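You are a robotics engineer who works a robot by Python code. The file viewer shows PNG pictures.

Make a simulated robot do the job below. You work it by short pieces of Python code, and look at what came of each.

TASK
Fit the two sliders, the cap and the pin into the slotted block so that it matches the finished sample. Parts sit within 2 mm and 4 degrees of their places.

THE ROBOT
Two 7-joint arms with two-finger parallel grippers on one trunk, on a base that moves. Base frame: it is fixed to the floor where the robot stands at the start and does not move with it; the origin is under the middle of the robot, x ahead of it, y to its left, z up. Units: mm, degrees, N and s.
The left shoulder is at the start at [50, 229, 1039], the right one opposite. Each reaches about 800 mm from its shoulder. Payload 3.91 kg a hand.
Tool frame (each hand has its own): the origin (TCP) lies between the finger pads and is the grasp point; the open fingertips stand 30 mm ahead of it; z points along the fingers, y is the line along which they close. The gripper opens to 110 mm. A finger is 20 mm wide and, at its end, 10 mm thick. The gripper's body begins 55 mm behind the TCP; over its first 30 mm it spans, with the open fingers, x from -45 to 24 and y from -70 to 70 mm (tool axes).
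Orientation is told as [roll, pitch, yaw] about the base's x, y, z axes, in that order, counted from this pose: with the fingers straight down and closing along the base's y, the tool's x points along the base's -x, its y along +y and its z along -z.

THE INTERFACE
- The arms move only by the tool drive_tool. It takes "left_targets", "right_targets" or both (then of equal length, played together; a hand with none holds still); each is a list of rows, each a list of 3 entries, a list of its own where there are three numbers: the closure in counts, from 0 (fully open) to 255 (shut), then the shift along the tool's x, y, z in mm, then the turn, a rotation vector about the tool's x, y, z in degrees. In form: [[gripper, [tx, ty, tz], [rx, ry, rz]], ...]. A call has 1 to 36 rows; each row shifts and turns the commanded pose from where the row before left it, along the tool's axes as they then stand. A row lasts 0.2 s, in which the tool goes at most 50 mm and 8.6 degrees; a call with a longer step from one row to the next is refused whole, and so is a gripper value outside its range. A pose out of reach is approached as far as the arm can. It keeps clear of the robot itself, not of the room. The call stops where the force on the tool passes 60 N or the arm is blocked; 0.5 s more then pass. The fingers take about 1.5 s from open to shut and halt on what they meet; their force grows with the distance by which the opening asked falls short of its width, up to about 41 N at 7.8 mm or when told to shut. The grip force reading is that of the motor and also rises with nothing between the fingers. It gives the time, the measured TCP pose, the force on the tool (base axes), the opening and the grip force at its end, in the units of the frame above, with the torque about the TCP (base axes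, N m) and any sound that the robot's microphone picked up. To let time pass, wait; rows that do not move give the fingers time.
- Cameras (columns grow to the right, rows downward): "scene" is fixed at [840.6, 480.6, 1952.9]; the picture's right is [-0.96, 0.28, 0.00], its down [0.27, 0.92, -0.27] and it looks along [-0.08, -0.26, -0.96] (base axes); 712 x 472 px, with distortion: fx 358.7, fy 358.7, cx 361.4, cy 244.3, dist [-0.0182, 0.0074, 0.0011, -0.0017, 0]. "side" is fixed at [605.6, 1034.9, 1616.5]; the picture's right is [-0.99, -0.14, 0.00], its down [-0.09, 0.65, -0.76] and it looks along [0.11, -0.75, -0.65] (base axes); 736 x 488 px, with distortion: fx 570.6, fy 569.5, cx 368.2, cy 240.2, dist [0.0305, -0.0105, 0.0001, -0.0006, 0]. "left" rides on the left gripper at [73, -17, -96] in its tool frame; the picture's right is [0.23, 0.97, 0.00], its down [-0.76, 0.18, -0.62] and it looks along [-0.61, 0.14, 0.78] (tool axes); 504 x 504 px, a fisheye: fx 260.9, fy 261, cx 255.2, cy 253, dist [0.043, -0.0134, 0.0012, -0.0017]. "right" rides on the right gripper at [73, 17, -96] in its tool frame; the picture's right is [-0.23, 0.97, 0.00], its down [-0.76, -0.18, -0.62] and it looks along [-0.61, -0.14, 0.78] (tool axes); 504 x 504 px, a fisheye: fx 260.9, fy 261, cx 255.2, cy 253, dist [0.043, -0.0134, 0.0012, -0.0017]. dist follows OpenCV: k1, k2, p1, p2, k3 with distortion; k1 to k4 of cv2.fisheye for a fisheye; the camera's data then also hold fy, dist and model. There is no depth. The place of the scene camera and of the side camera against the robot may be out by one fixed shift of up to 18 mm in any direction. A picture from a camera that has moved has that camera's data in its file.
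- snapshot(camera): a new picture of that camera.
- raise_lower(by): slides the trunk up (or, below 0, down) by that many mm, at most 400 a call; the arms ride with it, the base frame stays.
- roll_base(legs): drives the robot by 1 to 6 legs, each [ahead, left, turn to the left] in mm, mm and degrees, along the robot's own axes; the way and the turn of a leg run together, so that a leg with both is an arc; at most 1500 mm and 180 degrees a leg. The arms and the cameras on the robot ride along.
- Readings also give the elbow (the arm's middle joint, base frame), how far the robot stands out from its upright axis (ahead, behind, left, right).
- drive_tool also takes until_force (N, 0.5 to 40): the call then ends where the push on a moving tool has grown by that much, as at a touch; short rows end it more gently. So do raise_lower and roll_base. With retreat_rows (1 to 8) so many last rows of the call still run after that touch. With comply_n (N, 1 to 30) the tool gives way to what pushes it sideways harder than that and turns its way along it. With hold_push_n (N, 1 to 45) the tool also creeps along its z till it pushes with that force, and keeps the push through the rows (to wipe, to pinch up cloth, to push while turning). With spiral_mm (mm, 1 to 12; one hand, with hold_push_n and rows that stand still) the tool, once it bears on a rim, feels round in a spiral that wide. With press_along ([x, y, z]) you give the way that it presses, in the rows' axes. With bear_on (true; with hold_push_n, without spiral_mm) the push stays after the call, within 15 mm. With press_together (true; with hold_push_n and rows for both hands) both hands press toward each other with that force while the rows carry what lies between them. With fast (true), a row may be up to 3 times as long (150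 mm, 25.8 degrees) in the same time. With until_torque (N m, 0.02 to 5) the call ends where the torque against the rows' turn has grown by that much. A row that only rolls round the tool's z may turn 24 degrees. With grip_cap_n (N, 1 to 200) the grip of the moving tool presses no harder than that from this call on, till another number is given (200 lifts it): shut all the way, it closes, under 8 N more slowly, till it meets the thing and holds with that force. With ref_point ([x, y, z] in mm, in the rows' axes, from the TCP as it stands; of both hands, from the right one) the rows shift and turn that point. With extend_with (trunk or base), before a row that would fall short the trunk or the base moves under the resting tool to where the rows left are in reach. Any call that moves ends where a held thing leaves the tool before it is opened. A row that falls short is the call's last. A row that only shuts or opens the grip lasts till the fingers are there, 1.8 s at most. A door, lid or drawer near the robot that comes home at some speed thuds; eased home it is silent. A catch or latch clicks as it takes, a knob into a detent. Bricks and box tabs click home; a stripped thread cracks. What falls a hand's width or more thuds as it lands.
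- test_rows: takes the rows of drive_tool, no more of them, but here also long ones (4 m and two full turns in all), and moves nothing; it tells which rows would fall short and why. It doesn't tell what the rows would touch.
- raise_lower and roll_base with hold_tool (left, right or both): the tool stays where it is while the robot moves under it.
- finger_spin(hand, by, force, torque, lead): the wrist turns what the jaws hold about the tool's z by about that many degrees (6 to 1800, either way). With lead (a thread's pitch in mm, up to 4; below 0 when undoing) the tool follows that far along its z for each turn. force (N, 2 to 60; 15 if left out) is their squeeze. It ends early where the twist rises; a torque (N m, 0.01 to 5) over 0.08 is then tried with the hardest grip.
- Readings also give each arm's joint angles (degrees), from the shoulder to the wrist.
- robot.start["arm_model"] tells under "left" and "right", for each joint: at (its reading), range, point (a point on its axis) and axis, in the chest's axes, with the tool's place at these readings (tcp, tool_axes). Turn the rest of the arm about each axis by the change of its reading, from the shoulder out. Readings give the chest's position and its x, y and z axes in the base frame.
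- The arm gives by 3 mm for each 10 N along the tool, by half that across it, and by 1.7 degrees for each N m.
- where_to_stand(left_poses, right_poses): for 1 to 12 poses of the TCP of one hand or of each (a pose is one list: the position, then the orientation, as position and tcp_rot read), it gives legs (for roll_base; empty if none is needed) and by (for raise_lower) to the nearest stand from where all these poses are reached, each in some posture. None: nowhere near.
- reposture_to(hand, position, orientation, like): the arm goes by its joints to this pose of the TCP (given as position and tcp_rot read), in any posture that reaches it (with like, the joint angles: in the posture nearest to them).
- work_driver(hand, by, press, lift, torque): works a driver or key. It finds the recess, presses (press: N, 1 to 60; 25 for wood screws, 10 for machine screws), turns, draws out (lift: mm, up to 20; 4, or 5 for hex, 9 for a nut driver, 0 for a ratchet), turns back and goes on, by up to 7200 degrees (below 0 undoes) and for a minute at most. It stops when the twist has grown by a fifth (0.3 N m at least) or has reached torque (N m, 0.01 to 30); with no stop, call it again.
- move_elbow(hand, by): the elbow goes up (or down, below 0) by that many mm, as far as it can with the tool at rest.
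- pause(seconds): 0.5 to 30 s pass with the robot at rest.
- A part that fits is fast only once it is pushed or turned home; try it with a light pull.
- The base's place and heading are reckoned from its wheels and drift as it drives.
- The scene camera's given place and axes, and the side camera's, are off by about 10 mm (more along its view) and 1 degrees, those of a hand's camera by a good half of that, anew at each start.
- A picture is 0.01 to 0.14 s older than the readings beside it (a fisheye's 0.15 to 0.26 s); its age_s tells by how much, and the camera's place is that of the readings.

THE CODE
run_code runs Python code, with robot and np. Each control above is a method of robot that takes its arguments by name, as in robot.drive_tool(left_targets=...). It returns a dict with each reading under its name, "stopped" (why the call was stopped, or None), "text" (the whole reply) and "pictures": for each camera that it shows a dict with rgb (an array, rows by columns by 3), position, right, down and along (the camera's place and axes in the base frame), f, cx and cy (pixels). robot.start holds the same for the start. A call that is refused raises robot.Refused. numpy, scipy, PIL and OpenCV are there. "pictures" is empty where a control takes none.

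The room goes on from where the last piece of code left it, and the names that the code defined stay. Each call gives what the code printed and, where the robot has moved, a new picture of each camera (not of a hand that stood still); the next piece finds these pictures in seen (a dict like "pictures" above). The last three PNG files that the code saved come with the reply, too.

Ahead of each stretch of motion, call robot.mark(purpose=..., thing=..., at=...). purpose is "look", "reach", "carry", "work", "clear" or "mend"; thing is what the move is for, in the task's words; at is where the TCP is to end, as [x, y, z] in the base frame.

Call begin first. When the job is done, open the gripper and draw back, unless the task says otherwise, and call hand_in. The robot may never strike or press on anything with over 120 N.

Request:
begin()

```text
The code runs in /workdir/runs/start0.
t: 0.0
left_position: [308.6, 171.7, 1206.1]
left_tcp_rot: [-0.1, 0.0, 0.1]
left_contact_force: [0.3, 0.3, 0.3]
left_ft_torque: [0.02, 0.01, 0.01]
left_finger_gap: 110.1
left_grasp_force: 0.0
left_joint angles: [148.2, 38.4, -95.6, 94.0, -39.5, 115.2, -114.6]
left_elbow: [183.5, 407.2, 1256.7]
right_position: [407.7, -86.4, 1174.7]
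right_tcp_rot: [0.0, 0.1, 0.0]
right_contact_force: [0.0, 0.6, 0.2]
right_ft_torque: [-0.02, -0.01, -0.01]
right_finger_gap: 109.9
right_grasp_force: 0.0
right_joint angles: [129.3, 21.0, -85.1, 76.3, -56.0, 115.2, -115.3]
right_elbow: [280.5, -319.7, 1229.8]
trunk travel left (down, up): [-259.0, 244.0]
robot x, y, heading: [-1.3, -0.9, -0.2]
stands out: [453.0, 295.0, 470.0, 386.0]
chest position: [1.0, 0.5, 1039.3]
chest axes: [[1.0, 0.0, 0.0], [0.0, 1.0, 0.0], [0.0, 0.0, 1.0]]
at 0 s; pictures: scene, right, left, side
```

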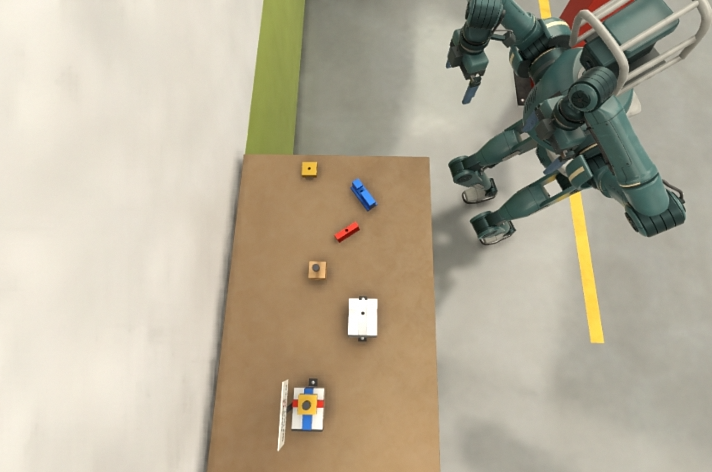

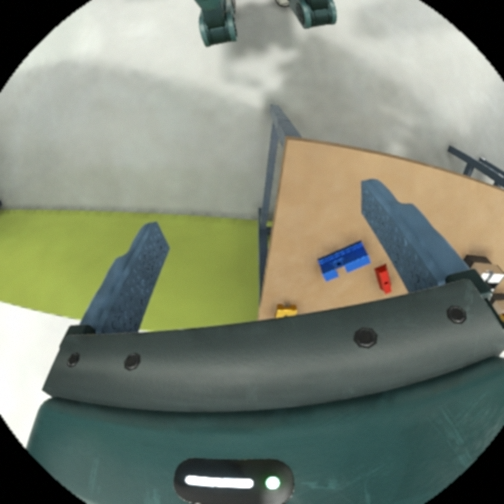

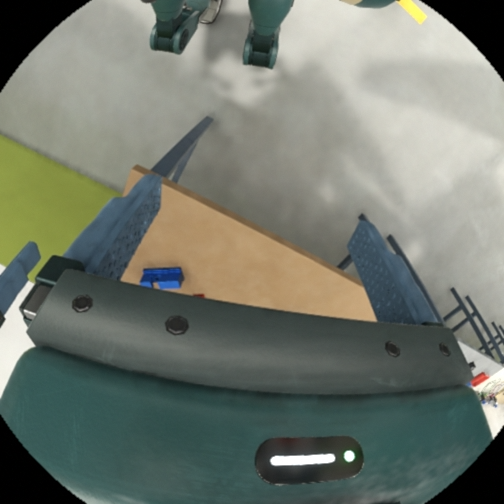

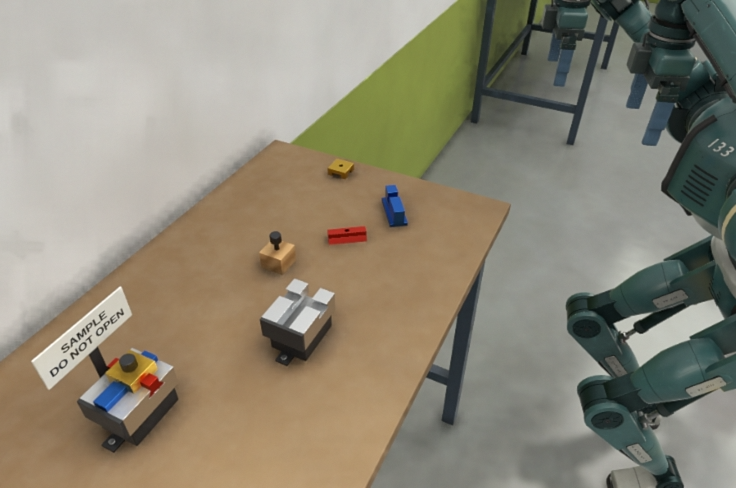

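```python
import numpy as np, cv2
from PIL import Image
S=robot.start
print(S.keys())
P=S['pictures']
for k,v in P.items():
    print(k,{a:(b if a!='rgb' else b.shape) for a,b in v.items()})
print(S['arm_model'])
def crop(pic,x0,y0,x1,y1,s,name):
    im=Image.fromarray(pic['rgb'] if isinstance(pic,dict) else pic).crop((x0,y0,x1,y1)).resize((int((x1-x0)*s),int((y1-y0)*s)),Image.BICUBIC)
    im.save(name)
crop(P['side'],20,270,200,470,6,'a.png')
crop(P['side'],240,210,380,380,7,'b.png')
crop(P['side'],310,140,430,260,9,'c.png')
```

```text
dict_keys(['stopped', 'text', 't', 'left_position', 'left_tcp_rot', 'left_contact_force', 'left_ft_torque', 'left_finger_gap', 'left_grasp_force', 'left_joint angles', 'left_elbow', 'right_position', 'right_tcp_rot', 'right_contact_force', 'right_ft_torque', 'right_finger_gap', 'right_grasp_force', 'right_joint angles', 'right_elbow', 'trunk travel left (down, up)', 'robot x, y, heading', 'stands out', 'chest position', 'chest axes', 'pictures', 'arm_model'])
scene {'position': array([ 840.6,  480.6, 1952.9]), 'right': array([-0.9598,  0.2808,  0.    ]), 'down': array([ 0.2706,  0.9248, -0.2676]), 'along': array([-0.0751, -0.2568, -0.9635]), 'f': 358.7, 'cx': 361.4, 'cy': 244.3, 'fy': 358.7, 'dist': array([-0.0182,  0.0074,  0.0011, -0.0017,  0.    ]), 'model': 'radial', 'age_s': 0.029, 'rgb': (472, 712, 3)}
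right {'position': array([ 335.4,  -68.6, 1270.1]), 'right': array([ 0.2265,  0.974 , -0.0011]), 'down': array([ 0.7616, -0.1764,  0.6236]), 'along': array([ 0.6072, -0.142 , -0.7817]), 'f': 260.9, 'cx': 255.2, 'cy': 253.0, 'fy': 261.0, 'dist': array([ 0.043 , -0.0134,  0.0012, -0.0017]), 'model': 'fisheye', 'age_s': 0.175, 'rgb': (504, 504, 3)}
left {'position': array([ 236.2,  152.7, 1302.1]), 'right': array([-0.2276,  0.9738, -0.0028]), 'down': array([0.761 , 0.1797, 0.6235]), 'along': array([ 0.6076,  0.1397, -0.7818]), 'f': 260.9, 'cx': 255.2, 'cy': 253.0, 'fy': 261.0, 'dist': array([ 0.043 , -0.0134,  0.0012, -0.0017]), 'model': 'fisheye', 'age_s': 0.184, 'rgb': (504, 504, 3)}
side {'position': array([ 605.6, 1034.9, 1616.5]), 'right': array([-0.9896, -0.1441,  0.    ]), 'down': array([-0.094 ,  0.6455, -0.7579]), 'along': array([ 0.1092, -0.75  , -0.6523]), 'f': 570.6, 'cx': 368.2, 'cy': 240.2, 'fy': 569.5, 'dist': array([ 0.0305, -0.0105,  0.0001, -0.0006,  0.    ]), 'model': 'radial', 'age_s': 0.021, 'rgb': (488, 736, 3)}
{'left': {'at': [148.21, 38.41, -95.6, 93.99, -39.54, 115.16, -114.65], 'range': [[-66.0, 170.0], [-23.0, 147.0], [-147.0, 147.0], [2.0, 144.0], [-164.0, 164.0], [-115.0, 115.0], [-172.0, 172.0]], 'point': [[50.0, 164.6, 0.0], [50.0, 229.0, 0.0], [88.4, 286.8, 61.9], [186.2, 406.0, 216.0], [231.3, 338.5, 270.9], [308.7, 170.9, 357.9], [308.7, 170.9, 302.9]], 'axis': [[0.0, -1.0, 0.0], [-0.8499, 0.0, 0.5269], [-0.4129, -0.6212, -0.666], [0.814, 0.0764, -0.5759], [-0.379, 0.8212, -0.4266], [0.908, 0.419, -0.0001], [-0.0006, 0.0015, 1.0]], 'slides': [False, False, False, False, False, False, False], 'tcp': [308.8, 170.6, 167.9], 'tool_axes': [[-1.0, -0.0021, -0.0006], [-0.0021, 1.0, -0.0015], [0.0006, -0.0015, -1.0]]}, 'right': {'at': [129.35, 21.03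, -85.07, 76.28, -56.04, 115.16, -115.26], 'range': [[-66.0, 170.0], [-23.0, 147.0], [-147.0, 147.0], [2.0, 144.0], [-164.0, 164.0], [-115.0, 115.0], [-172.0, 172.0]], 'point': [[50.0, -164.6, 0.0], [50.0, -229.0, 0.0], [117.1, -262.4, 55.0], [278.2, -321.7, 189.3], [328.3, -254.5, 240.2], [407.2, -87.6, 327.0], [407.2, -87.6, 272.0]], 'axis': [[0.0, -1.0, 0.0], [0.6341, 0.0, -0.7733], [0.7218, -0.3589, 0.5918], [-0.6555, -0.0801, 0.7509], [0.3869, 0.8183, 0.4251], [-0.9041, 0.4273, 0.0003], [-0.0003, 0.0001, -1.0]], 'slides': [False, False, False, False, False, False, False], 'tcp': [407.2, -87.5, 137.0], 'tool_axes': [[-1.0, 0.0006, 0.0003], [0.0006, 1.0, 0.0001], [-0.0003, 0.0001, -1.0]]}}
at 0 s; pictures: a.png, b.png, c.png
```

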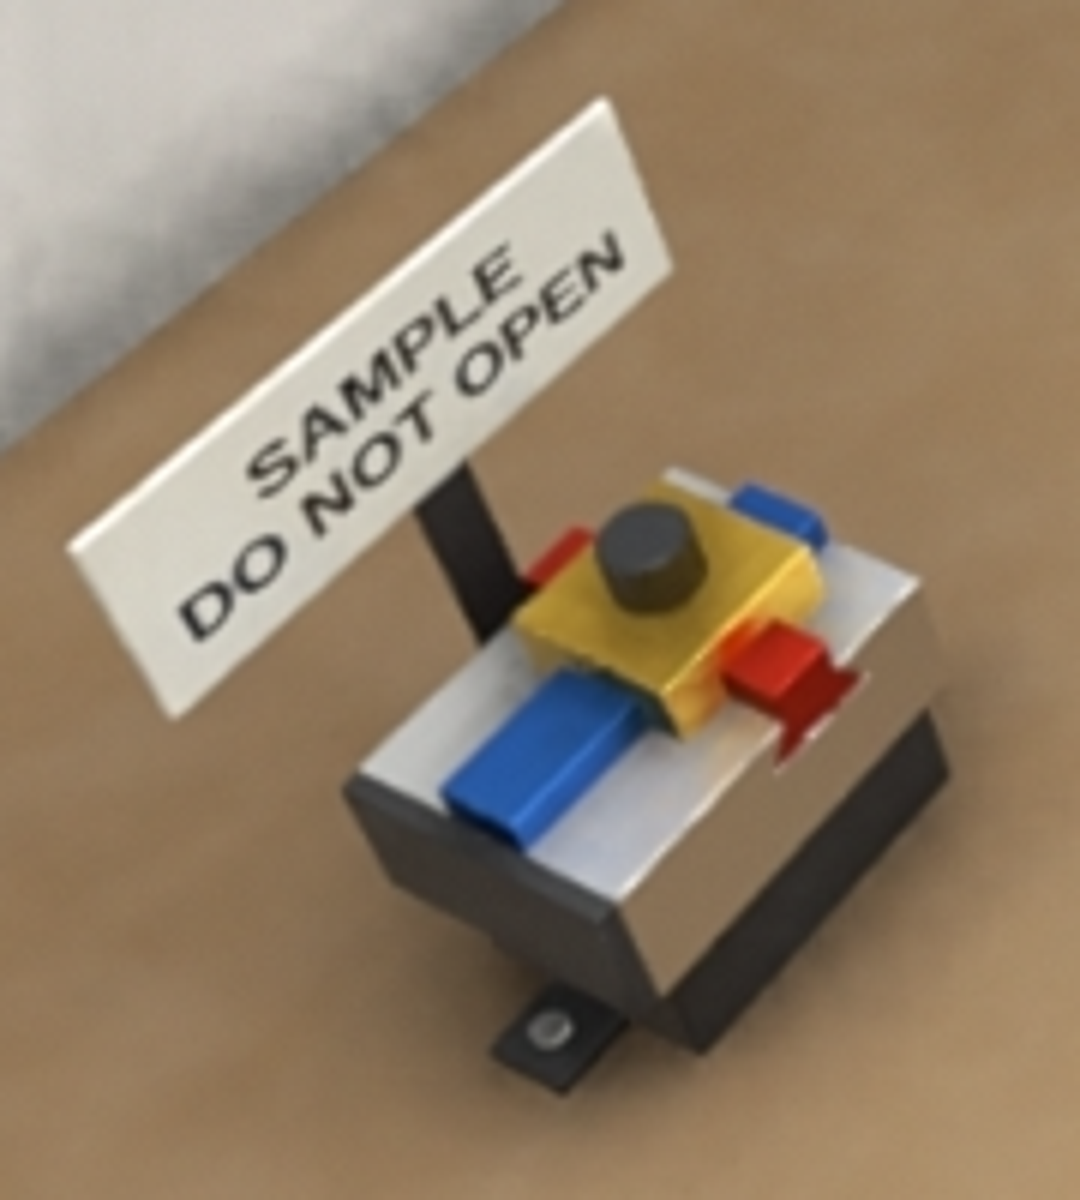

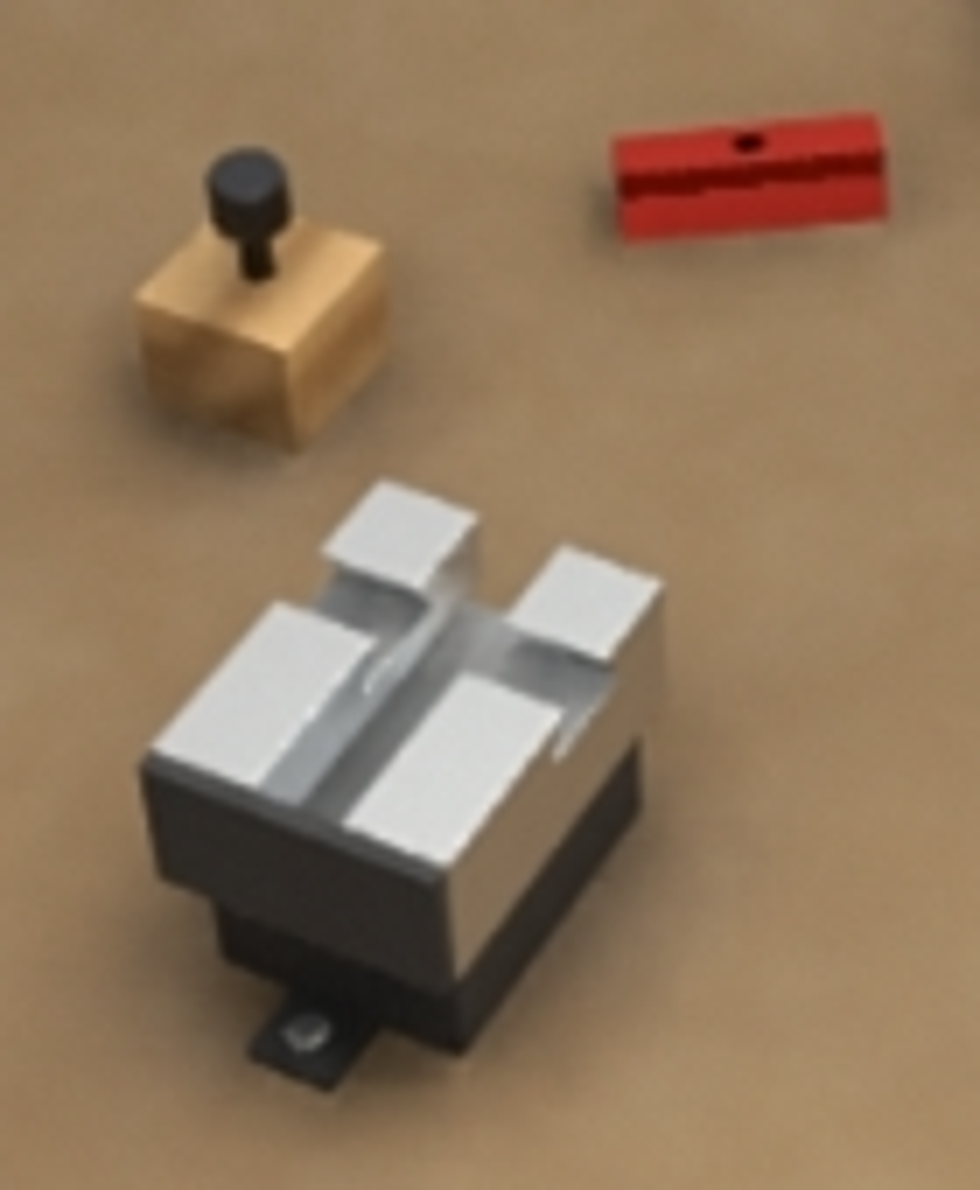

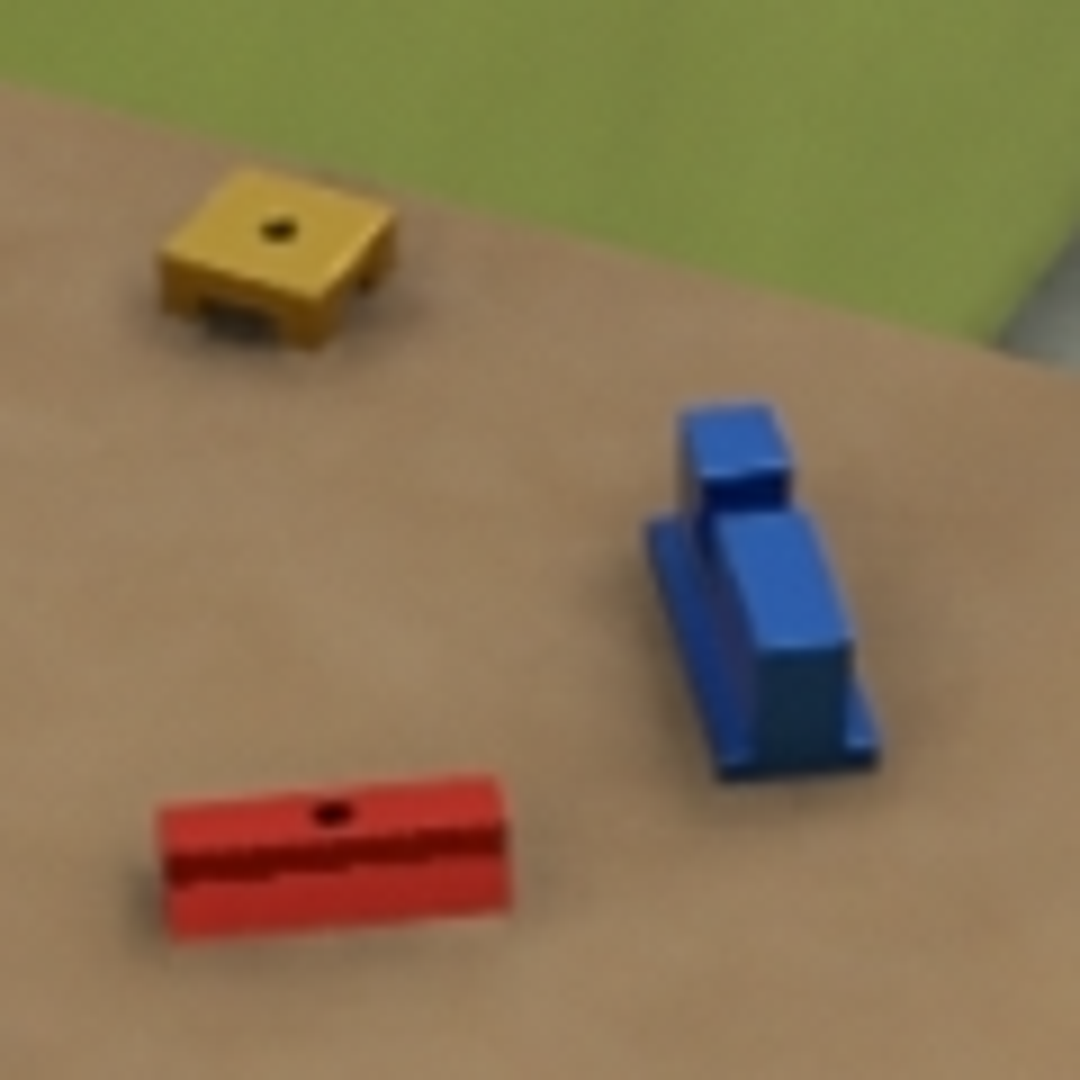

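```python
crop(P['scene'],270,370,350,460,12,'a.png')
crop(P['scene'],295,250,395,350,10,'b.png')
crop(P['scene'],290,150,390,250,10,'c.png')
```

```text
at 0 s; pictures: a.png, b.png, c.png
```

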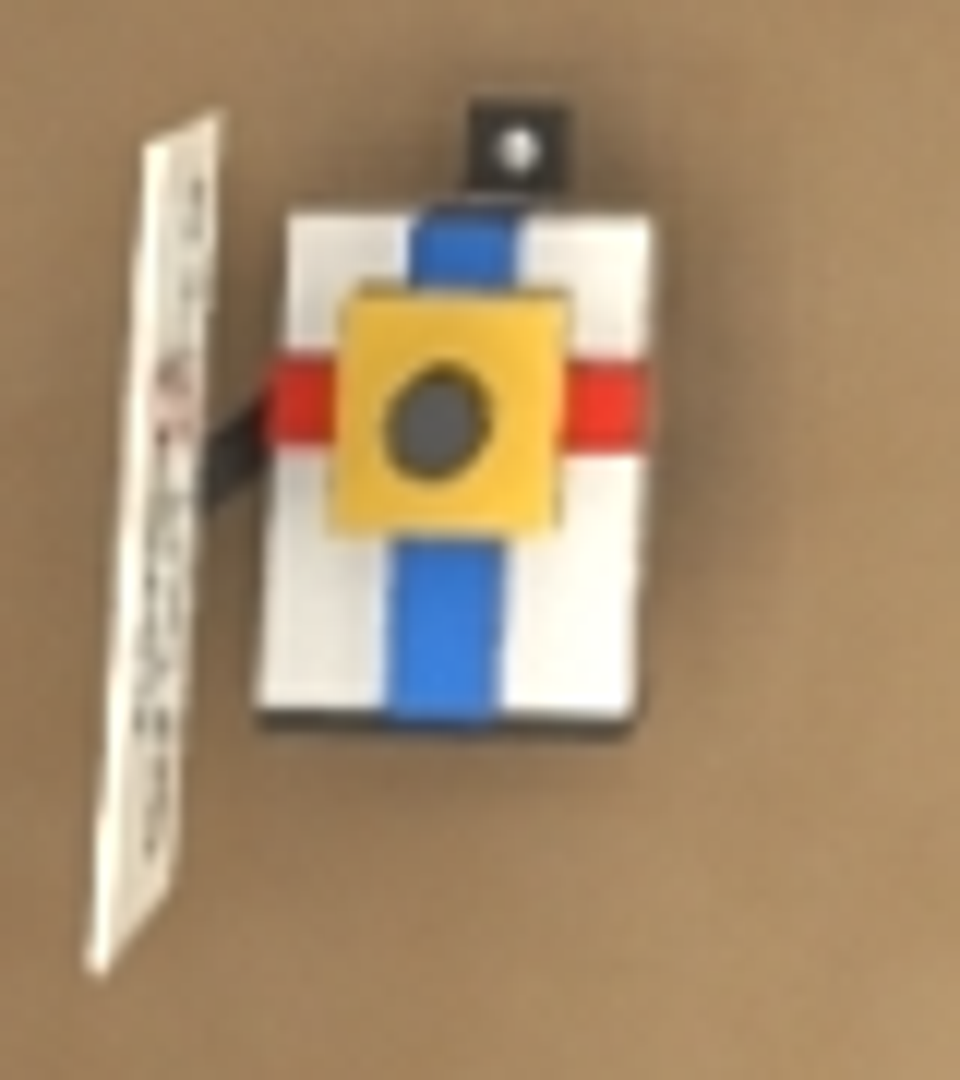

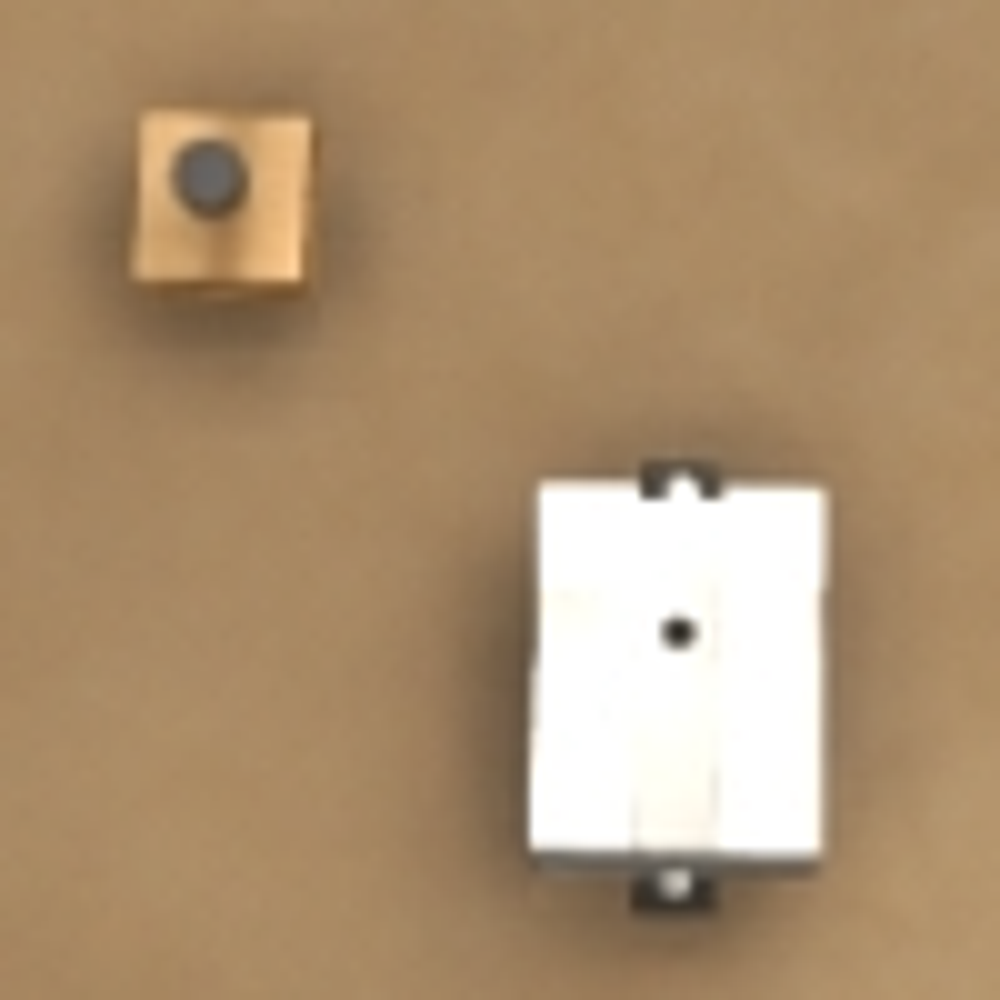

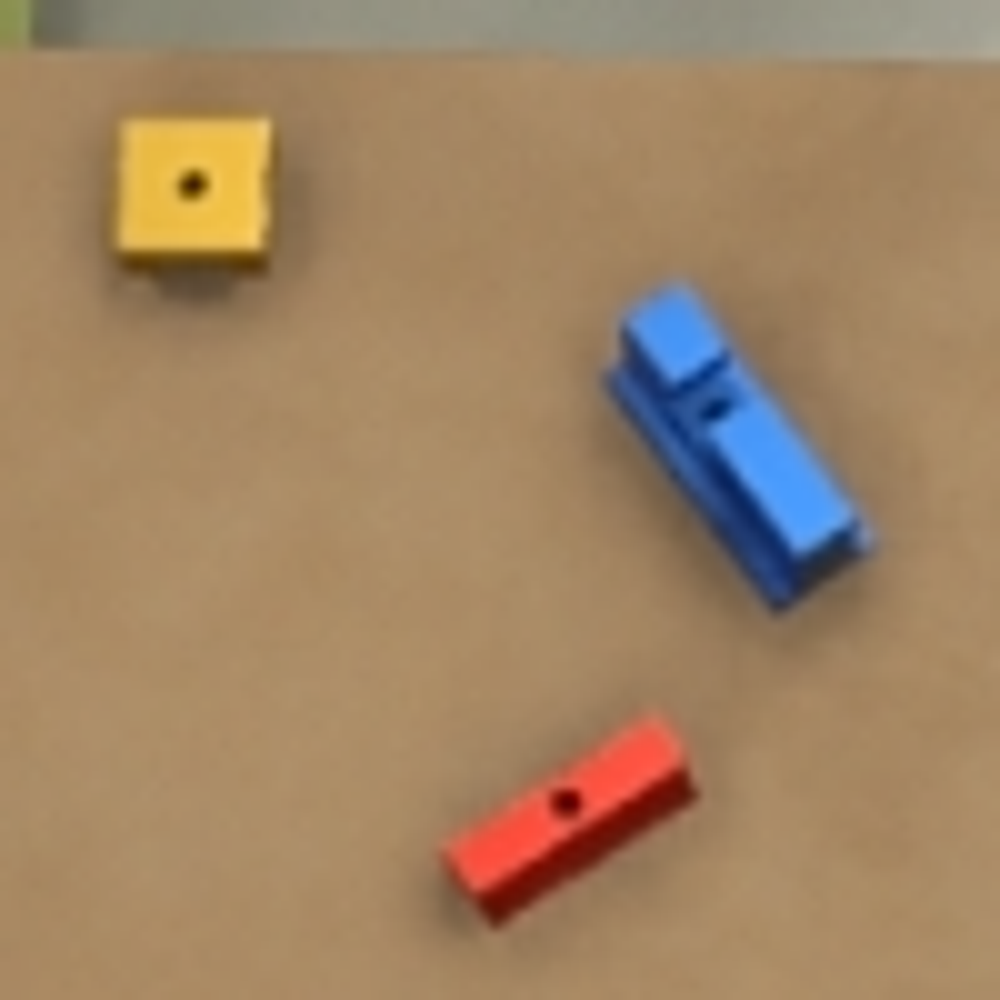

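```python
from scipy.spatial.transform import Rotation as Rot
from scipy.optimize import least_squares
np.set_printoptions(precision=2,suppress=True,linewidth=160)
def Kmat(p): return np.array([[p['f'],0,p['cx']],[0,p.get('fy',p['f']),p['cy']],[0,0,1.]])
def Rcam(p):
    R=np.array([p['right'],p['down'],p['along']]).T
    u,s,vt=np.linalg.svd(R); return u@vt
def ray(p,uv):
    uv=np.array(uv,float).reshape(-1,1,2)
    if p['model']=='fisheye':
        x=(uv[:,0,0]-p['cx'])/p['f']; y=(uv[:,0,1]-p['cy'])/p['fy']
        td=np.hypot(x,y); th=td.copy(); k=p['dist']
        for i in range(20):
            f=th*(1+k[0]*th**2+k[1]*th**4+k[2]*th**6+k[3]*th**8)-td
            df=1+3*k[0]*th**2+5*k[1]*th**4+7*k[2]*th**6+9*k[3]*th**8
            th-=f/df
        s=np.sin(th)/np.maximum(td,1e-9)
        d=np.c_[x*s,y*s,np.cos(th)]
    else:
        n=cv2.undistortPoints(uv,Kmat(p),np.array(p['dist'],float)).reshape(-1,2)
        d=np.c_[n,np.ones(len(n))]; d/=np.linalg.norm(d,axis=1)[:,None]
    return (d@Rcam(p).T).squeeze()
def proj(p,X):
    X=np.array(X,float).reshape(-1,3)
    c=(X-p['position'])@Rcam(p)
    k=p['dist']
    if p['model']=='fisheye':
        r=np.hypot(c[:,0],c[:,1]); th=np.arctan2(r,c[:,2])
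        td=th*(1+k[0]*th**2+k[1]*th**4+k[2]*th**6+k[3]*th**8)
        s=td/np.maximum(r,1e-9)
        return np.c_[p['cx']+p['f']*c[:,0]*s,p['cy']+p['fy']*c[:,1]*s].squeeze()
    x=c[:,0]/c[:,2];y=c[:,1]/c[:,2];r2=x*x+y*y
    q=1+k[0]*r2+k[1]*r2**2+k[4]*r2**3
    xd=x*q+2*k[2]*x*y+k[3]*(r2+2*x*x); yd=y*q+k[2]*(r2+2*y*y)+2*k[3]*x*y
    return np.c_[p['cx']+p['f']*xd,p['cy']+p['fy']*yd].squeeze()
def tri(obs):
    A=np.zeros((3,3));b=np.zeros(3);L=[]
    for p,uv in obs:
        d=ray(p,uv);M=np.eye(3)-np.outer(d,d);A+=M;b+=M@p['position'];L.append((M,p['position']))
    X=np.linalg.solve(A,b)
    return X,[round(float(np.linalg.norm(M@(X-o))),1) for M,o in L]
def onz(p,uv,z):
    d=ray(p,uv); o=p['position']
    if d.ndim==1: return o+d*(z-o[2])/d[2]
    return o+d*((z-o[2])/d[:,2])[:,None]
def uc(x0,y0,s,u,v): return (x0+u/s-0.5,y0+v/s-0.5)
sc,sd=P['scene'],P['side']
A=lambda u,v:uc(270,370,12,u,v);B=lambda u,v:uc(295,250,10,u,v);C=lambda u,v:uc(290,150,10,u,v)
a=lambda u,v:uc(20,270,6,u,v);b=lambda u,v:uc(240,210,7,u,v);c=lambda u,v:uc(310,140,9,u,v)
pairs={'caphole':(C(193,184),c(279,230)),'cap1':(C(121,118),c(245,168)),'cap2':(C(272,119),c(397,207)),'cap3':(C(265,250),c(318,297)),'cap4':(C(115,249),c(160,254)),
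'redhole':(C(566,802),c(333,812)),'red1':(C(443,851),c(158,808)),'red2':(C(657,712),c(498,775)),'red3':(C(685,757),c(505,822)),'red4':(C(476,895),c(163,855)),'redb4':(C(495,927),c(170,942)),'redb3':(C(700,793),c(511,908)),
'blue1':(C(622,322),c(682,410)),'blue2':(C(683,282),c(770,402)),'blue3':(C(857,515),c(852,638)),'blue4':(C(798,556),c(757,648)),'blueb4':(C(779,612),c(720,780)),
'pin':(B(208,174),b(248,175)),'h1':(B(141,112),b(232,200)),'h2':(B(312,117),b(384,243)),'h3':(B(304,281),b(287,350)),'h4':(B(132,277),b(135,298)),
'blk1':(B(539,483),b(383,480)),'blk2':(B(827,488),b(665,581)),'blk3':(B(822,857),b(449,866)),'blk4':(B(529,850),b(152,748)),
's_pin':(A(432,430),a(645,540)),'s1':(A(290,212),a(668,467)),'s2':(A(652,217),a(918,579)),'s3':(A(634,710),a(620,900)),'s4':(A(257,706),a(360,770)),
'tab1':((244.5,154),(275.5,139.5)),'tab2':((429.5,157),(510,204))}
T0={}
for k,(u,v) in pairs.items():
    X,e=tri([(sc,u),(sd,v)]);T0[k]=X;print(k,X,e)
crop(P['right'],260,220,504,340,5,'a.png')
crop(P['left'],120,240,220,310,8,'b.png')
```

```text
caphole [ 847.31 -129.37  838.79] [3.3, 3.3]
cap1 [ 864.18 -162.93  835.77] [4.2, 4.2]
cap2 [ 816.13 -145.12  839.28] [2.2, 2.2]
cap3 [830.28 -97.57 839.77] [2.7, 2.7]
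cap4 [ 878.12 -113.66  838.16] [4.0, 4.0]
redhole [786.35 124.27 847.21] [1.9, 1.9]
red1 [828.09 128.7  846.9 ] [2.7, 2.7]
red2 [749.94 102.46 845.23] [1.3, 1.3]
red3 [745.57 120.09 845.76] [1.3, 1.3]
red4 [822.49 146.63 848.27] [2.0, 2.0]
redb4 [819.82 152.81 827.32] [1.2, 1.2]
redb3 [742.87 127.   825.41] [1.0, 1.0]
blue1 [723.4  -26.74 862.98] [2.6, 2.6]
blue2 [700.85 -34.99 862.29] [1.6, 1.6]
blue3 [670.21  62.01 864.26] [1.2, 1.2]
blue4 [692.52  70.54 865.17] [1.6, 1.6]
blueb4 [699.62  73.49 826.21] [1.1, 1.1]
pin [907.47 229.08 906.62] [2.9, 2.9]
h1 [925.63 194.72 866.37] [2.5, 2.5]
h2 [875.33 212.68 871.75] [2.1, 2.1]
h3 [890.49 261.75 873.2 ] [2.3, 2.3]
h4 [939.74 244.96 870.96] [3.3, 3.3]
blk1 [838.83 346.11 912.7 ] [1.9, 1.9]
blk2 [760.73 371.58 914.39] [0.5, 0.5]
blk3 [791.76 469.8  918.21] [1.2, 1.2]
blk4 [869.14 444.45 917.03] [2.1, 2.1]
s_pin [1018.12  585.04  958.93] [2.6, 2.6]
s1 [1045.4   536.6   921.42] [1.6, 1.6]
s2 [968.3  560.71 921.36] [1.0, 1.0]
s3 [997.   656.47 925.  ] [1.2, 1.2]
s4 [1074.69  632.21  923.51] [2.4, 2.4]
tab1 [1051.37 -259.15  816.92] [4.9, 4.9]
tab2 [431.4  -62.57 815.07] [1.3, 1.3]
at 0 s; pictures: a.png, b.png
```

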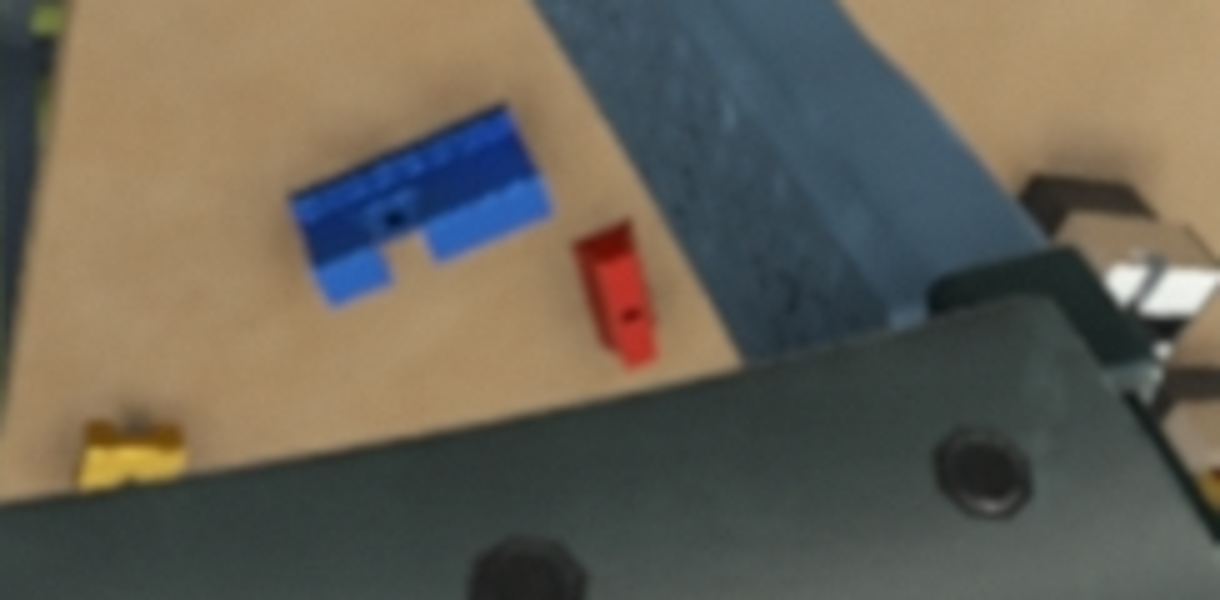

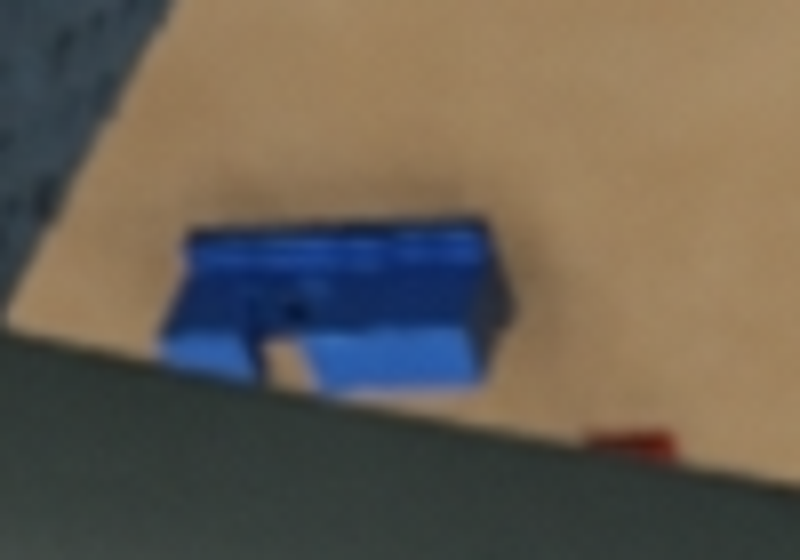

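```python
H=-17.5
U=np.array([np.cos(np.radians(H)),np.sin(np.radians(H)),0]);V=np.array([-U[1],U[0],0]);Z=np.array([0,0,1.])
O=np.array([431.4,-62.6,0])
def uv(X): X=np.array([X[0],X[1],0])-O; return np.array([X@U,X@V])
Lp=[[693,28,885,0,0,107.6],[781,300,950,0,0,72.5],[818,418,950,0,0,72.5],[786,124,868,0,0,18.6],[720,426,950,0,0,-17.5],[811,397,950,0,0,-17.5],[907,229,925,0,0,0],[811,397,1030,0,0,0]]
Rp=[[847,-129,858,0,0,-17.5],[811,397,960,0,0,-17.5]]
for l,r in [(Lp,Rp),(Lp,None),(None,Rp)]:
    kw={}
    if l: kw['left_poses']=l
    if r: kw['right_poses']=r
    try:
        o=robot.where_to_stand(**kw);print(o['text'])
        if o.get('legs'): print(uv(o['legs'][0]))
    except Exception as e: print(e)
crop(P['scene'],420,0,712,270,4,'a.png')
crop(P['side'],420,0,736,488,2.5,'b.png')
```

```text
legs: None
by: None
legs: [[225.0, 225.0, 0.0], [0.0, 0.0, -60.0]]
by: 0.0
[-283.33  212.22]
legs: [[375.0, 375.0, 0.0]]
by: 0.0
[-185.38  400.39]
at 0 s; pictures: scene, side, a.png, b.png
```

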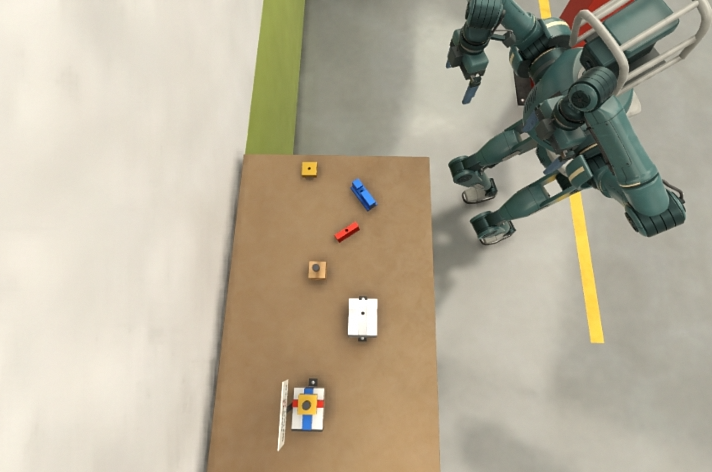

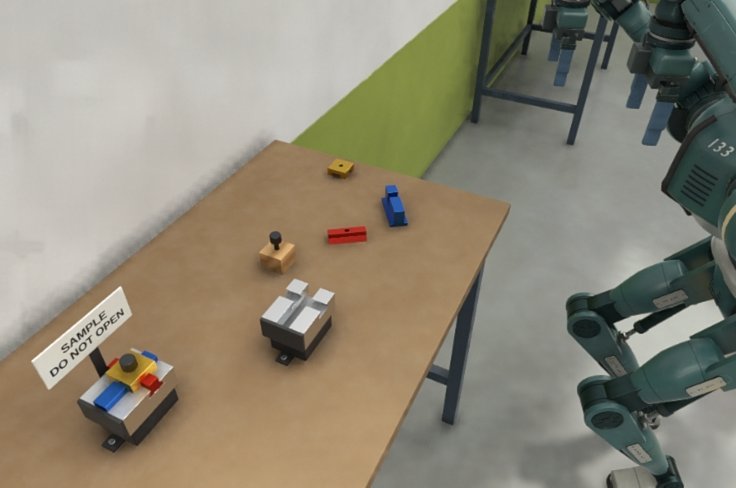

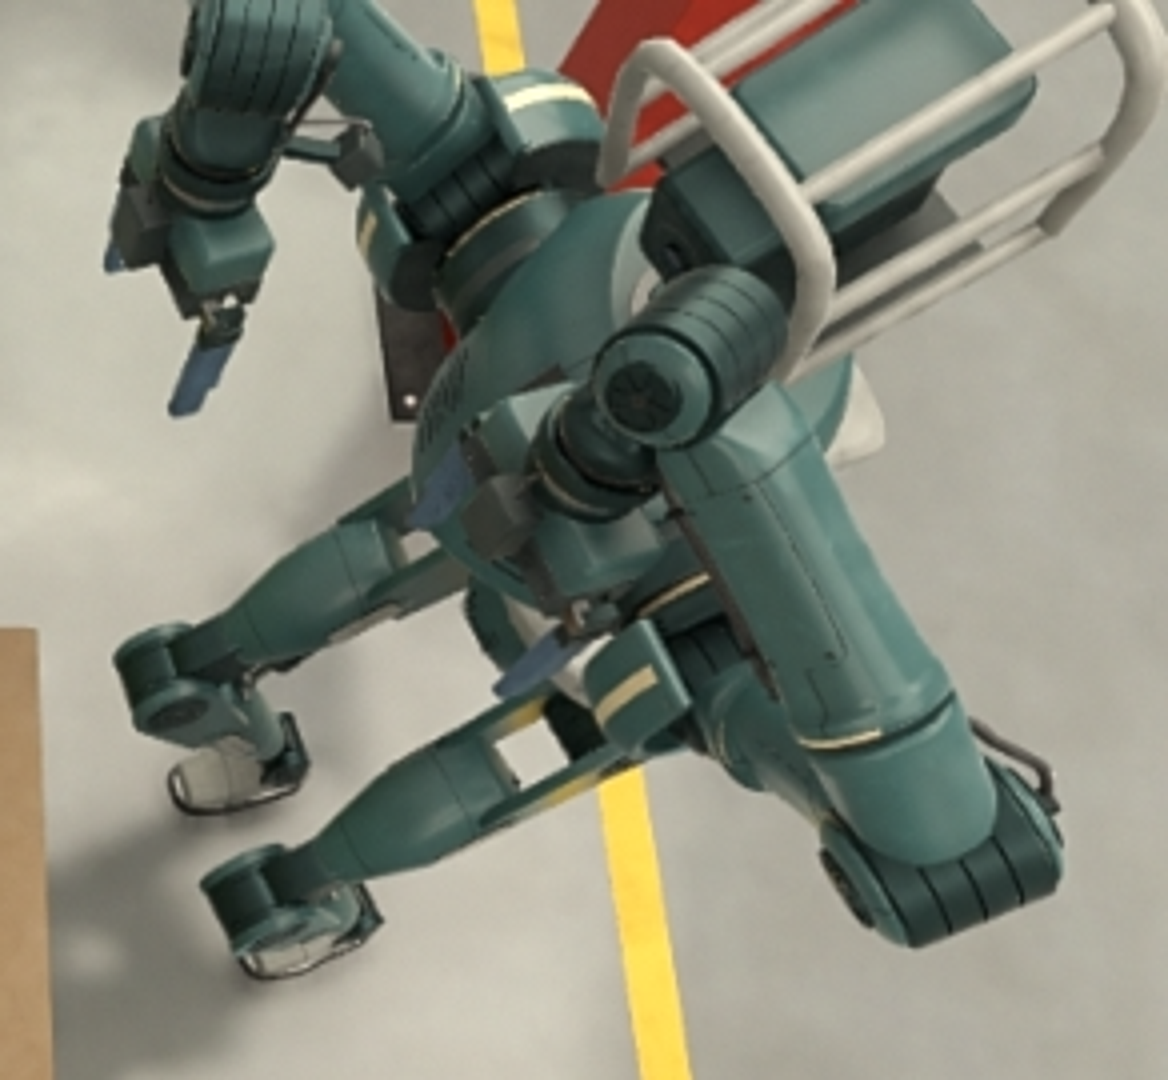

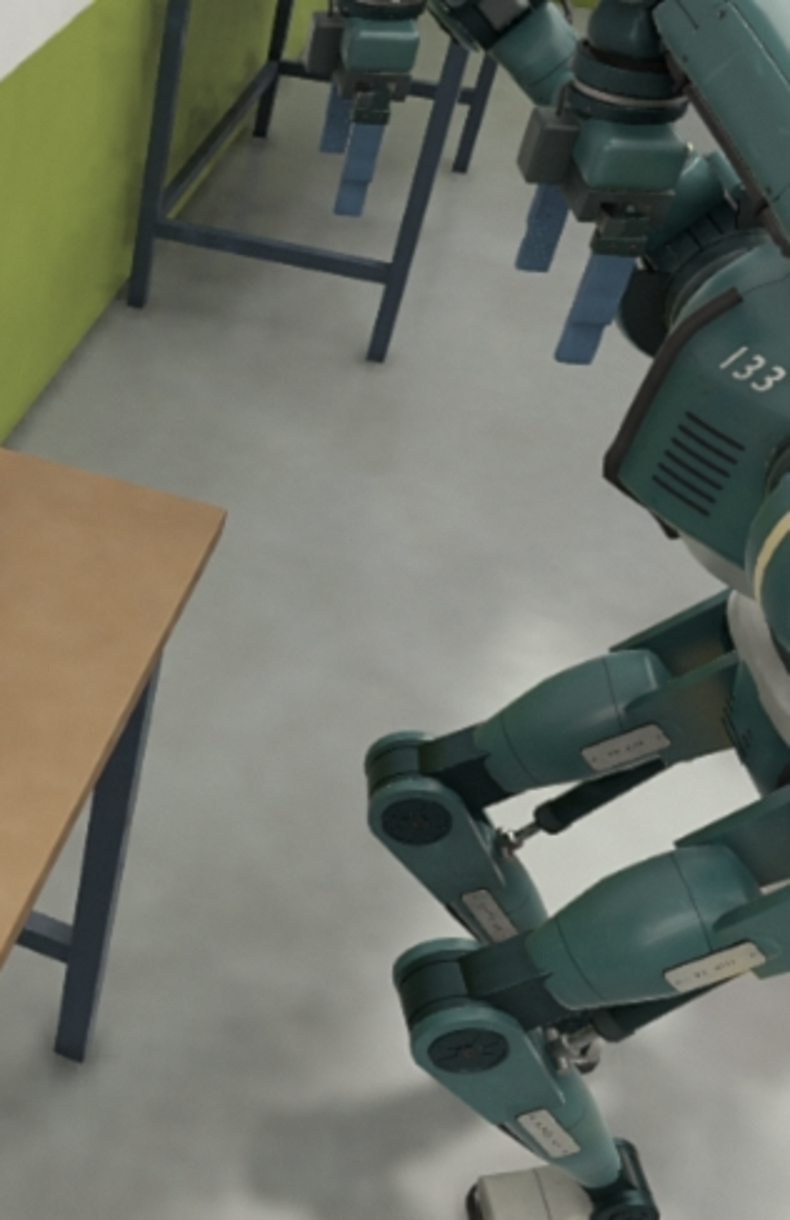

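```python
A2=lambda u,v:uc(420,0,4,u,v);a2=lambda u,v:uc(420,0,2.5,u,v)
print('kneeR',tri([(sc,A2(178,715)),(sd,a2(415,822))]))
print('kneeL',tri([(sc,A2(270,940)),(sd,a2(468,1050))]))
print('chest',tri([(sc,A2(415,470)),(sd,a2(605,470))]))
print('rfinger',tri([(sc,A2(183,411)),(sd,a2(348,213))]))
print('lfinger',tri([(sc,A2(508,690)),(sd,a2(573,362))]))
print('lfinger2',tri([(sc,A2(420,526)),(sd,a2(532,270))]))
leg=onz(sd,a2(70,1057),0);print('leg',leg,uv(leg))
for k in ['caphole','redhole','blue1','blue3','pin','blk1','blk3','s_pin']: print(k,uv(T0[k]))
AM=S['arm_model']
def fk(h,q):
    m=AM[h];R=np.eye(3);t=np.zeros(3);pts=[]
    for i in range(7):
        p=np.array(m['point'][i]);ax=np.array(m['axis'][i]);ax=ax/np.linalg.norm(ax)
        pts.append(R@p+t)
        Ri=Rot.from_rotvec(ax*np.radians(q[i]-m['at'][i])).as_matrix()
        t=t+R@(p-Ri@p);R=R@Ri
    return R@np.array(m['tcp'])+t,R@np.array(m['tool_axes']).T,np.array(pts)
R0=np.diag([-1.,1,-1])
def Rt(rpy): return Rot.from_euler('xyz',rpy,degrees=True).as_matrix()@R0
for h in AM:
    p=np.array(AM[h]['point']);print(np.linalg.norm(p[3]-p[1]),np.linalg.norm(p[5]-p[3]))
    for e in [2,20,30,45,60]:
        q=list(AM[h]['at']);q[3]=e;pts=fk(h,q)[2];print(e,np.linalg.norm(pts[5]-pts[1]))
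```

```text
kneeR (array([ 141.11, -127.  ,  351.03]), [2.7, 2.7])
kneeL (array([137.89, 173.81, 356.39]), [1.3, 1.3])
chest (array([107.02, -80.3 , 887.54]), [11.5, 11.5])
rfinger (array([ 389.94,  -48.17, 1119.59]), [0.4, 0.4])
lfinger (array([ 289.55,  218.62, 1155.08]), [1.1, 1.1])
lfinger2 (array([ 290.88,   94.86, 1151.75]), [1.0, 1.0])
leg [500.94  14.38  -0.  ] [43.17 94.33]
caphole [416.74  61.39]
redhole [282.33 284.95]
blue1 [267.7  122.01]
blue3 [190.29 190.65]
pin [366.33 421.33]
blk1 [265.67 512.31]
blk3 [183.58 616.12]
s_pin [364.81 794.09]
310.70152880216085 300.6889921496961
2 610.6862308918594
20 607.7584885785604
30 599.6475984346298
45 578.9556770932402
60 548.3609885651464
310.6493521641402 300.67440862168496
2 610.6206625151501
20 607.6895598833995
30 599.5775196633441
45 578.8848565015129
60 548.2906136441763
at 0 s; pictures: none, as the robot has not moved
```

```python
r_=lambda u,v:uc(260,220,5,u,v);l_=lambda u,v:uc(120,240,8,u,v)
obs=[]
for k,(u,v) in pairs.items():
    if k=='h1':continue
    obs+=[('scene',k,u),('side',k,v)]
obs+=[('right','blue2',r_(314,269)),('right','blue1',r_(331,308)),('right','blue3',r_(538,177)),('right','blue4',r_(553,214)),('right','redhole',r_(631,315)),('right','cap2',r_(84,455)),('right','cap3',r_(184,453)),
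('left','blue2',l_(160,340)),('left','blue3',l_(470,326)),('left','blue4',l_(482,384)),('right','tab2',(287,141)),('left','tab2',(133,168))]
known={'rf':[407.7,-26.4,1144.7],'lf':[308.6,231.7,1176.1],'lf2':[308.6,111.7,1176.1]}
obs+=[('scene','rf',A2(183,411)),('side','rf',a2(348,213)),('scene','lf',A2(508,690)),('side','lf',a2(573,362)),('scene','lf2',A2(420,526)),('side','lf2',a2(532,270))]
names=[k for k in pairs if k!='h1']
def adj(p,x):
    q=dict(p);R=Rot.from_rotvec(np.radians(x[3:])).as_matrix()
    q['position']=p['position']+x[:3]
    for k in ['right','down','along']: q[k]=R@p[k]
    return q
cams=['scene','side','right','left']
def res(x):
    cs={c_:adj(P[c_],x[6*i:6*i+6]) for i,c_ in enumerate(cams)}
    sh=x[24:27];X=dict(zip(names,x[27:].reshape(-1,3)));X.update(known)
    r=[(proj(cs[c_],X[k])-np.array(u))/(1.5 if k in known or k.startswith('tab') else 0.5) for c_,k,u in obs]
    r+=[(x[0:3]-sh)/7,x[3:6]/0.6,(x[6:9]-sh)/7,x[9:12]/0.6,x[12:15]/3.5,x[15:18]/0.35,x[18:21]/3.5,x[21:24]/0.35,sh/9]
    zs=np.array([X[k][2] for k in ['blk1','blk2','blk3','blk4','s1','s2','s3','s4']]);r.append((zs-zs.mean())/0.5)
    zs=np.array([X[k][2] for k in ['tab1','tab2','redb3','redb4','blueb4']]);r.append((zs-zs.mean())/1)
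    return np.concatenate(r)
x0=np.r_[np.zeros(27),np.concatenate([T0[k] for k in names])]
s=least_squares(res,x0);print(s.cost,s.x[:24].reshape(4,6))
CA={c_:s.x[6*i:6*i+6] for i,c_ in enumerate(cams)}
T1=dict(zip(names,s.x[27:].reshape(-1,3)))
for k in names:print(k,T1[k])
hd=lambda d:np.degrees(np.arctan2(d[1],d[0]))
print(hd(T1['blk3']+T1['blk4']-T1['blk1']-T1['blk2']),hd(T1['blk1']+T1['blk4']-T1['blk3']-T1['blk2']),hd(T1['blue3']+T1['blue4']-T1['blue1']-T1['blue2']),hd(T1['red1']+T1['red4']-T1['red3']-T1['red2']),hd(T1['tab1']-T1['tab2']))
scC=adj(sc,CA['scene']);sdC=adj(sd,CA['side'])
e=onz(scC,(440,471),T1['tab2'][2]);print(e,hd(e-T1['tab2']))
```

```text
17.831677669535754 [[ 0.11  5.1  -1.05 -0.32 -0.39 -0.44]
 [ 7.44  5.34  3.52 -0.68  0.01  0.27]
 [ 2.2  -1.04 -2.81  0.07  0.3  -0.05]
 [ 2.9   0.08  0.71  0.03 -0.14  0.19]]
caphole [ 852.96 -113.88  869.11]
cap1 [ 869.17 -146.5   866.89]
cap2 [ 823.3  -130.77  869.7 ]
cap3 [836.78 -84.42 868.52]
cap4 [883.1  -99.36 867.65]
redhole [793.77 133.1  872.35]
red1 [834.85 135.59 870.04]
red2 [758.21 111.1  869.94]
red3 [753.94 128.23 870.02]
red4 [829.61 153.17 870.94]
redb4 [827.3  159.13 850.1 ]
redb3 [751.4  135.02 850.06]
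blue1 [731.41 -12.93 891.43]
blue2 [709.08 -19.32 891.59]
blue3 [679.84  74.32 891.36]
blue4 [701.54  80.98 891.56]
blueb4 [708.85  81.72 850.41]
pin [913.56 233.1  925.51]
h2 [882.   217.18 891.77]
h3 [897.13 264.92 891.7 ]
h4 [945.6  247.95 889.37]
blk1 [845.91 349.09 930.55]
blk2 [769.32 373.72 930.65]
blk3 [800.07 469.48 930.7 ]
blk4 [876.44 444.65 930.63]
s_pin [1025.63  583.27  967.15]
s1 [1053.26  535.04  930.64]
s2 [976.47 559.18 930.64]
s3 [1006.    653.88  930.7 ]
s4 [1082.54  629.91  930.61]
tab1 [1052.38 -240.62  850.09]
tab2 [447.42 -42.83 849.87]
72.23866794147318 -17.916938291478793 107.49520793111103 17.977678037656588 -18.10503068461073
[739.   861.33 849.87] 72.12634731344563
at 0 s; pictures: none, as the robot has not moved
```

```python
H=-17.9
U=np.array([np.cos(np.radians(H)),np.sin(np.radians(H)),0]);V=np.array([-U[1],U[0],0])
O=np.array([447.4,-42.8,0])
for k in ['caphole','redhole','blue1','blue3','pin','blk1','blk3','s_pin']: print(k,uv(T1[k]))
print('leg',uv(onz(sdC,a2(70,1057),0)))
d=ray(sdC,a2(605,470));print('chest',[sdC['position']+d*(y-sdC['position'][1])/d[1] for y in (-60,0,60)])
W=lambda u,v,z:O+U*u+V*v+Z*z
def ik(h,p,R,q0):
    rg=np.array(AM[h]['range']);mid=rg.mean(1);half=(rg[:,1]-rg[:,0])/2
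    def f(q):
        t,Rq,_=fk(h,q)
        return np.r_[t-p,np.degrees(Rot.from_matrix(Rq@R.T).as_rotvec())*5,0.3*((q-mid)/half)**4]
    s=least_squares(f,np.clip(q0,rg[:,0]+1,rg[:,1]-1),bounds=(rg[:,0],rg[:,1]),max_nfev=60)
    return s.x,np.linalg.norm(s.fun[:6])
poses={'left':[('blue',W(215,160,910),107.5),('mouth',W(216,440,965),72),('in',W(216,556,965),72),('red',W(275,274,892),18),('redmouth',W(125,535,965),-18),('redin',W(216,535,965),-18),('pin',W(359,406,945),0)],
'right':[('cap',W(408,57,885),-18),('capin',W(216,535,970),-18),('pin',W(359,406,945),-18),('pinover',W(216,535,1040),-18)]}
for (u,v,hh,dz) in [(-200,350,-18,80),(-200,370,-25,80)]:
    print(u,v,hh,dz)
    Rb=Rot.from_euler('z',hh,degrees=True).as_matrix();cb=W(u,v,1039+dz)
    for h in poses:
        for n,p,y in poses[h]:
            q,e=ik(h,Rb.T@(p-cb),Rb.T@Rt([0,0,y]),np.array(AM[h]['at']));print(h,n,q.round(0),round(e,1))
```

```text
caphole [407.78  57.01]
redhole [275.54 273.85]
blue1 [261.08 115.71]
blue3 [185.19 182.9 ]
pin [358.8  405.82]
blk1 [258.77 495.4 ]
blk3 [178.15 595.87]
s_pin [357.82 773.48]
leg [51.3  50.92]
chest [array([139.79, -60.  , 914.14]), array([165.6 ,   0.  , 952.63]), array([191.41,  60.  , 991.13])]
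-200 350 -18 80
left blue [ 93. -21. -99.  57. -82.  83.  23.] 0.0
left mouth [ 107.   31. -103.  108.  -77.   82.  -16.] 0.0
left in [ 107.   51. -103.  114.  -81.   86.  -29.] 0.0
left red [ 92.  -2. -99.  70. -85.  82. -73.] 0.0
left redmouth [ 108.   55. -102.  133.  -80.   85. -104.] 0.0
left redin [ 106.   48. -103.  113.  -80.   85. -116.] 0.0
left pin [  98.   12. -102.   64.  -78.   85. -111.] 0.0
right cap [  88.   32.  -96.   53.  -87.   83. -159.] 0.0
right capin [ 101.  -20.  -96.   57.  -76.   87. -103.] 0.0
right pin [  95.   -9.  -97.   42.  -81.   88. -130.] 0.0
right pinover [ 110.  -21.  -95.   53.  -67.   91. -106.] 0.0
-200 370 -25 80
left blue [  94.  -16. -100.   60.  -81.   82.   28.] 0.0
left mouth [ 107.   37. -103.  113.  -78.   82.  -10.] 0.0
left in [ 107.   59. -103.  120.  -82.   87.  -23.] 0.0
left red [  93.    5. -101.   75.  -85.   81.  -68.] 0.0
left redmouth [ 109.   61. -101.  138.  -80.   87.  -97.] 0.0
left redin [ 107.   55. -103.  119.  -81.   86. -110.] 0.0
left pin [  99.   21. -102.   73.  -79.   84. -105.] 0.0
right cap [  87.   18.  -94.   35.  -88.   85. -170.] 0.0
right capin [  97.  -23.  -90.   58.  -83.   90. -106.] 9.4
right pin [  93.  -20.  -94.   28.  -84.   90. -139.] 0.0
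right pinover [ 108.  -23.  -90.   56.  -72.   92. -108.] 12.4
at 0 s; pictures: none, as the robot has not moved
```

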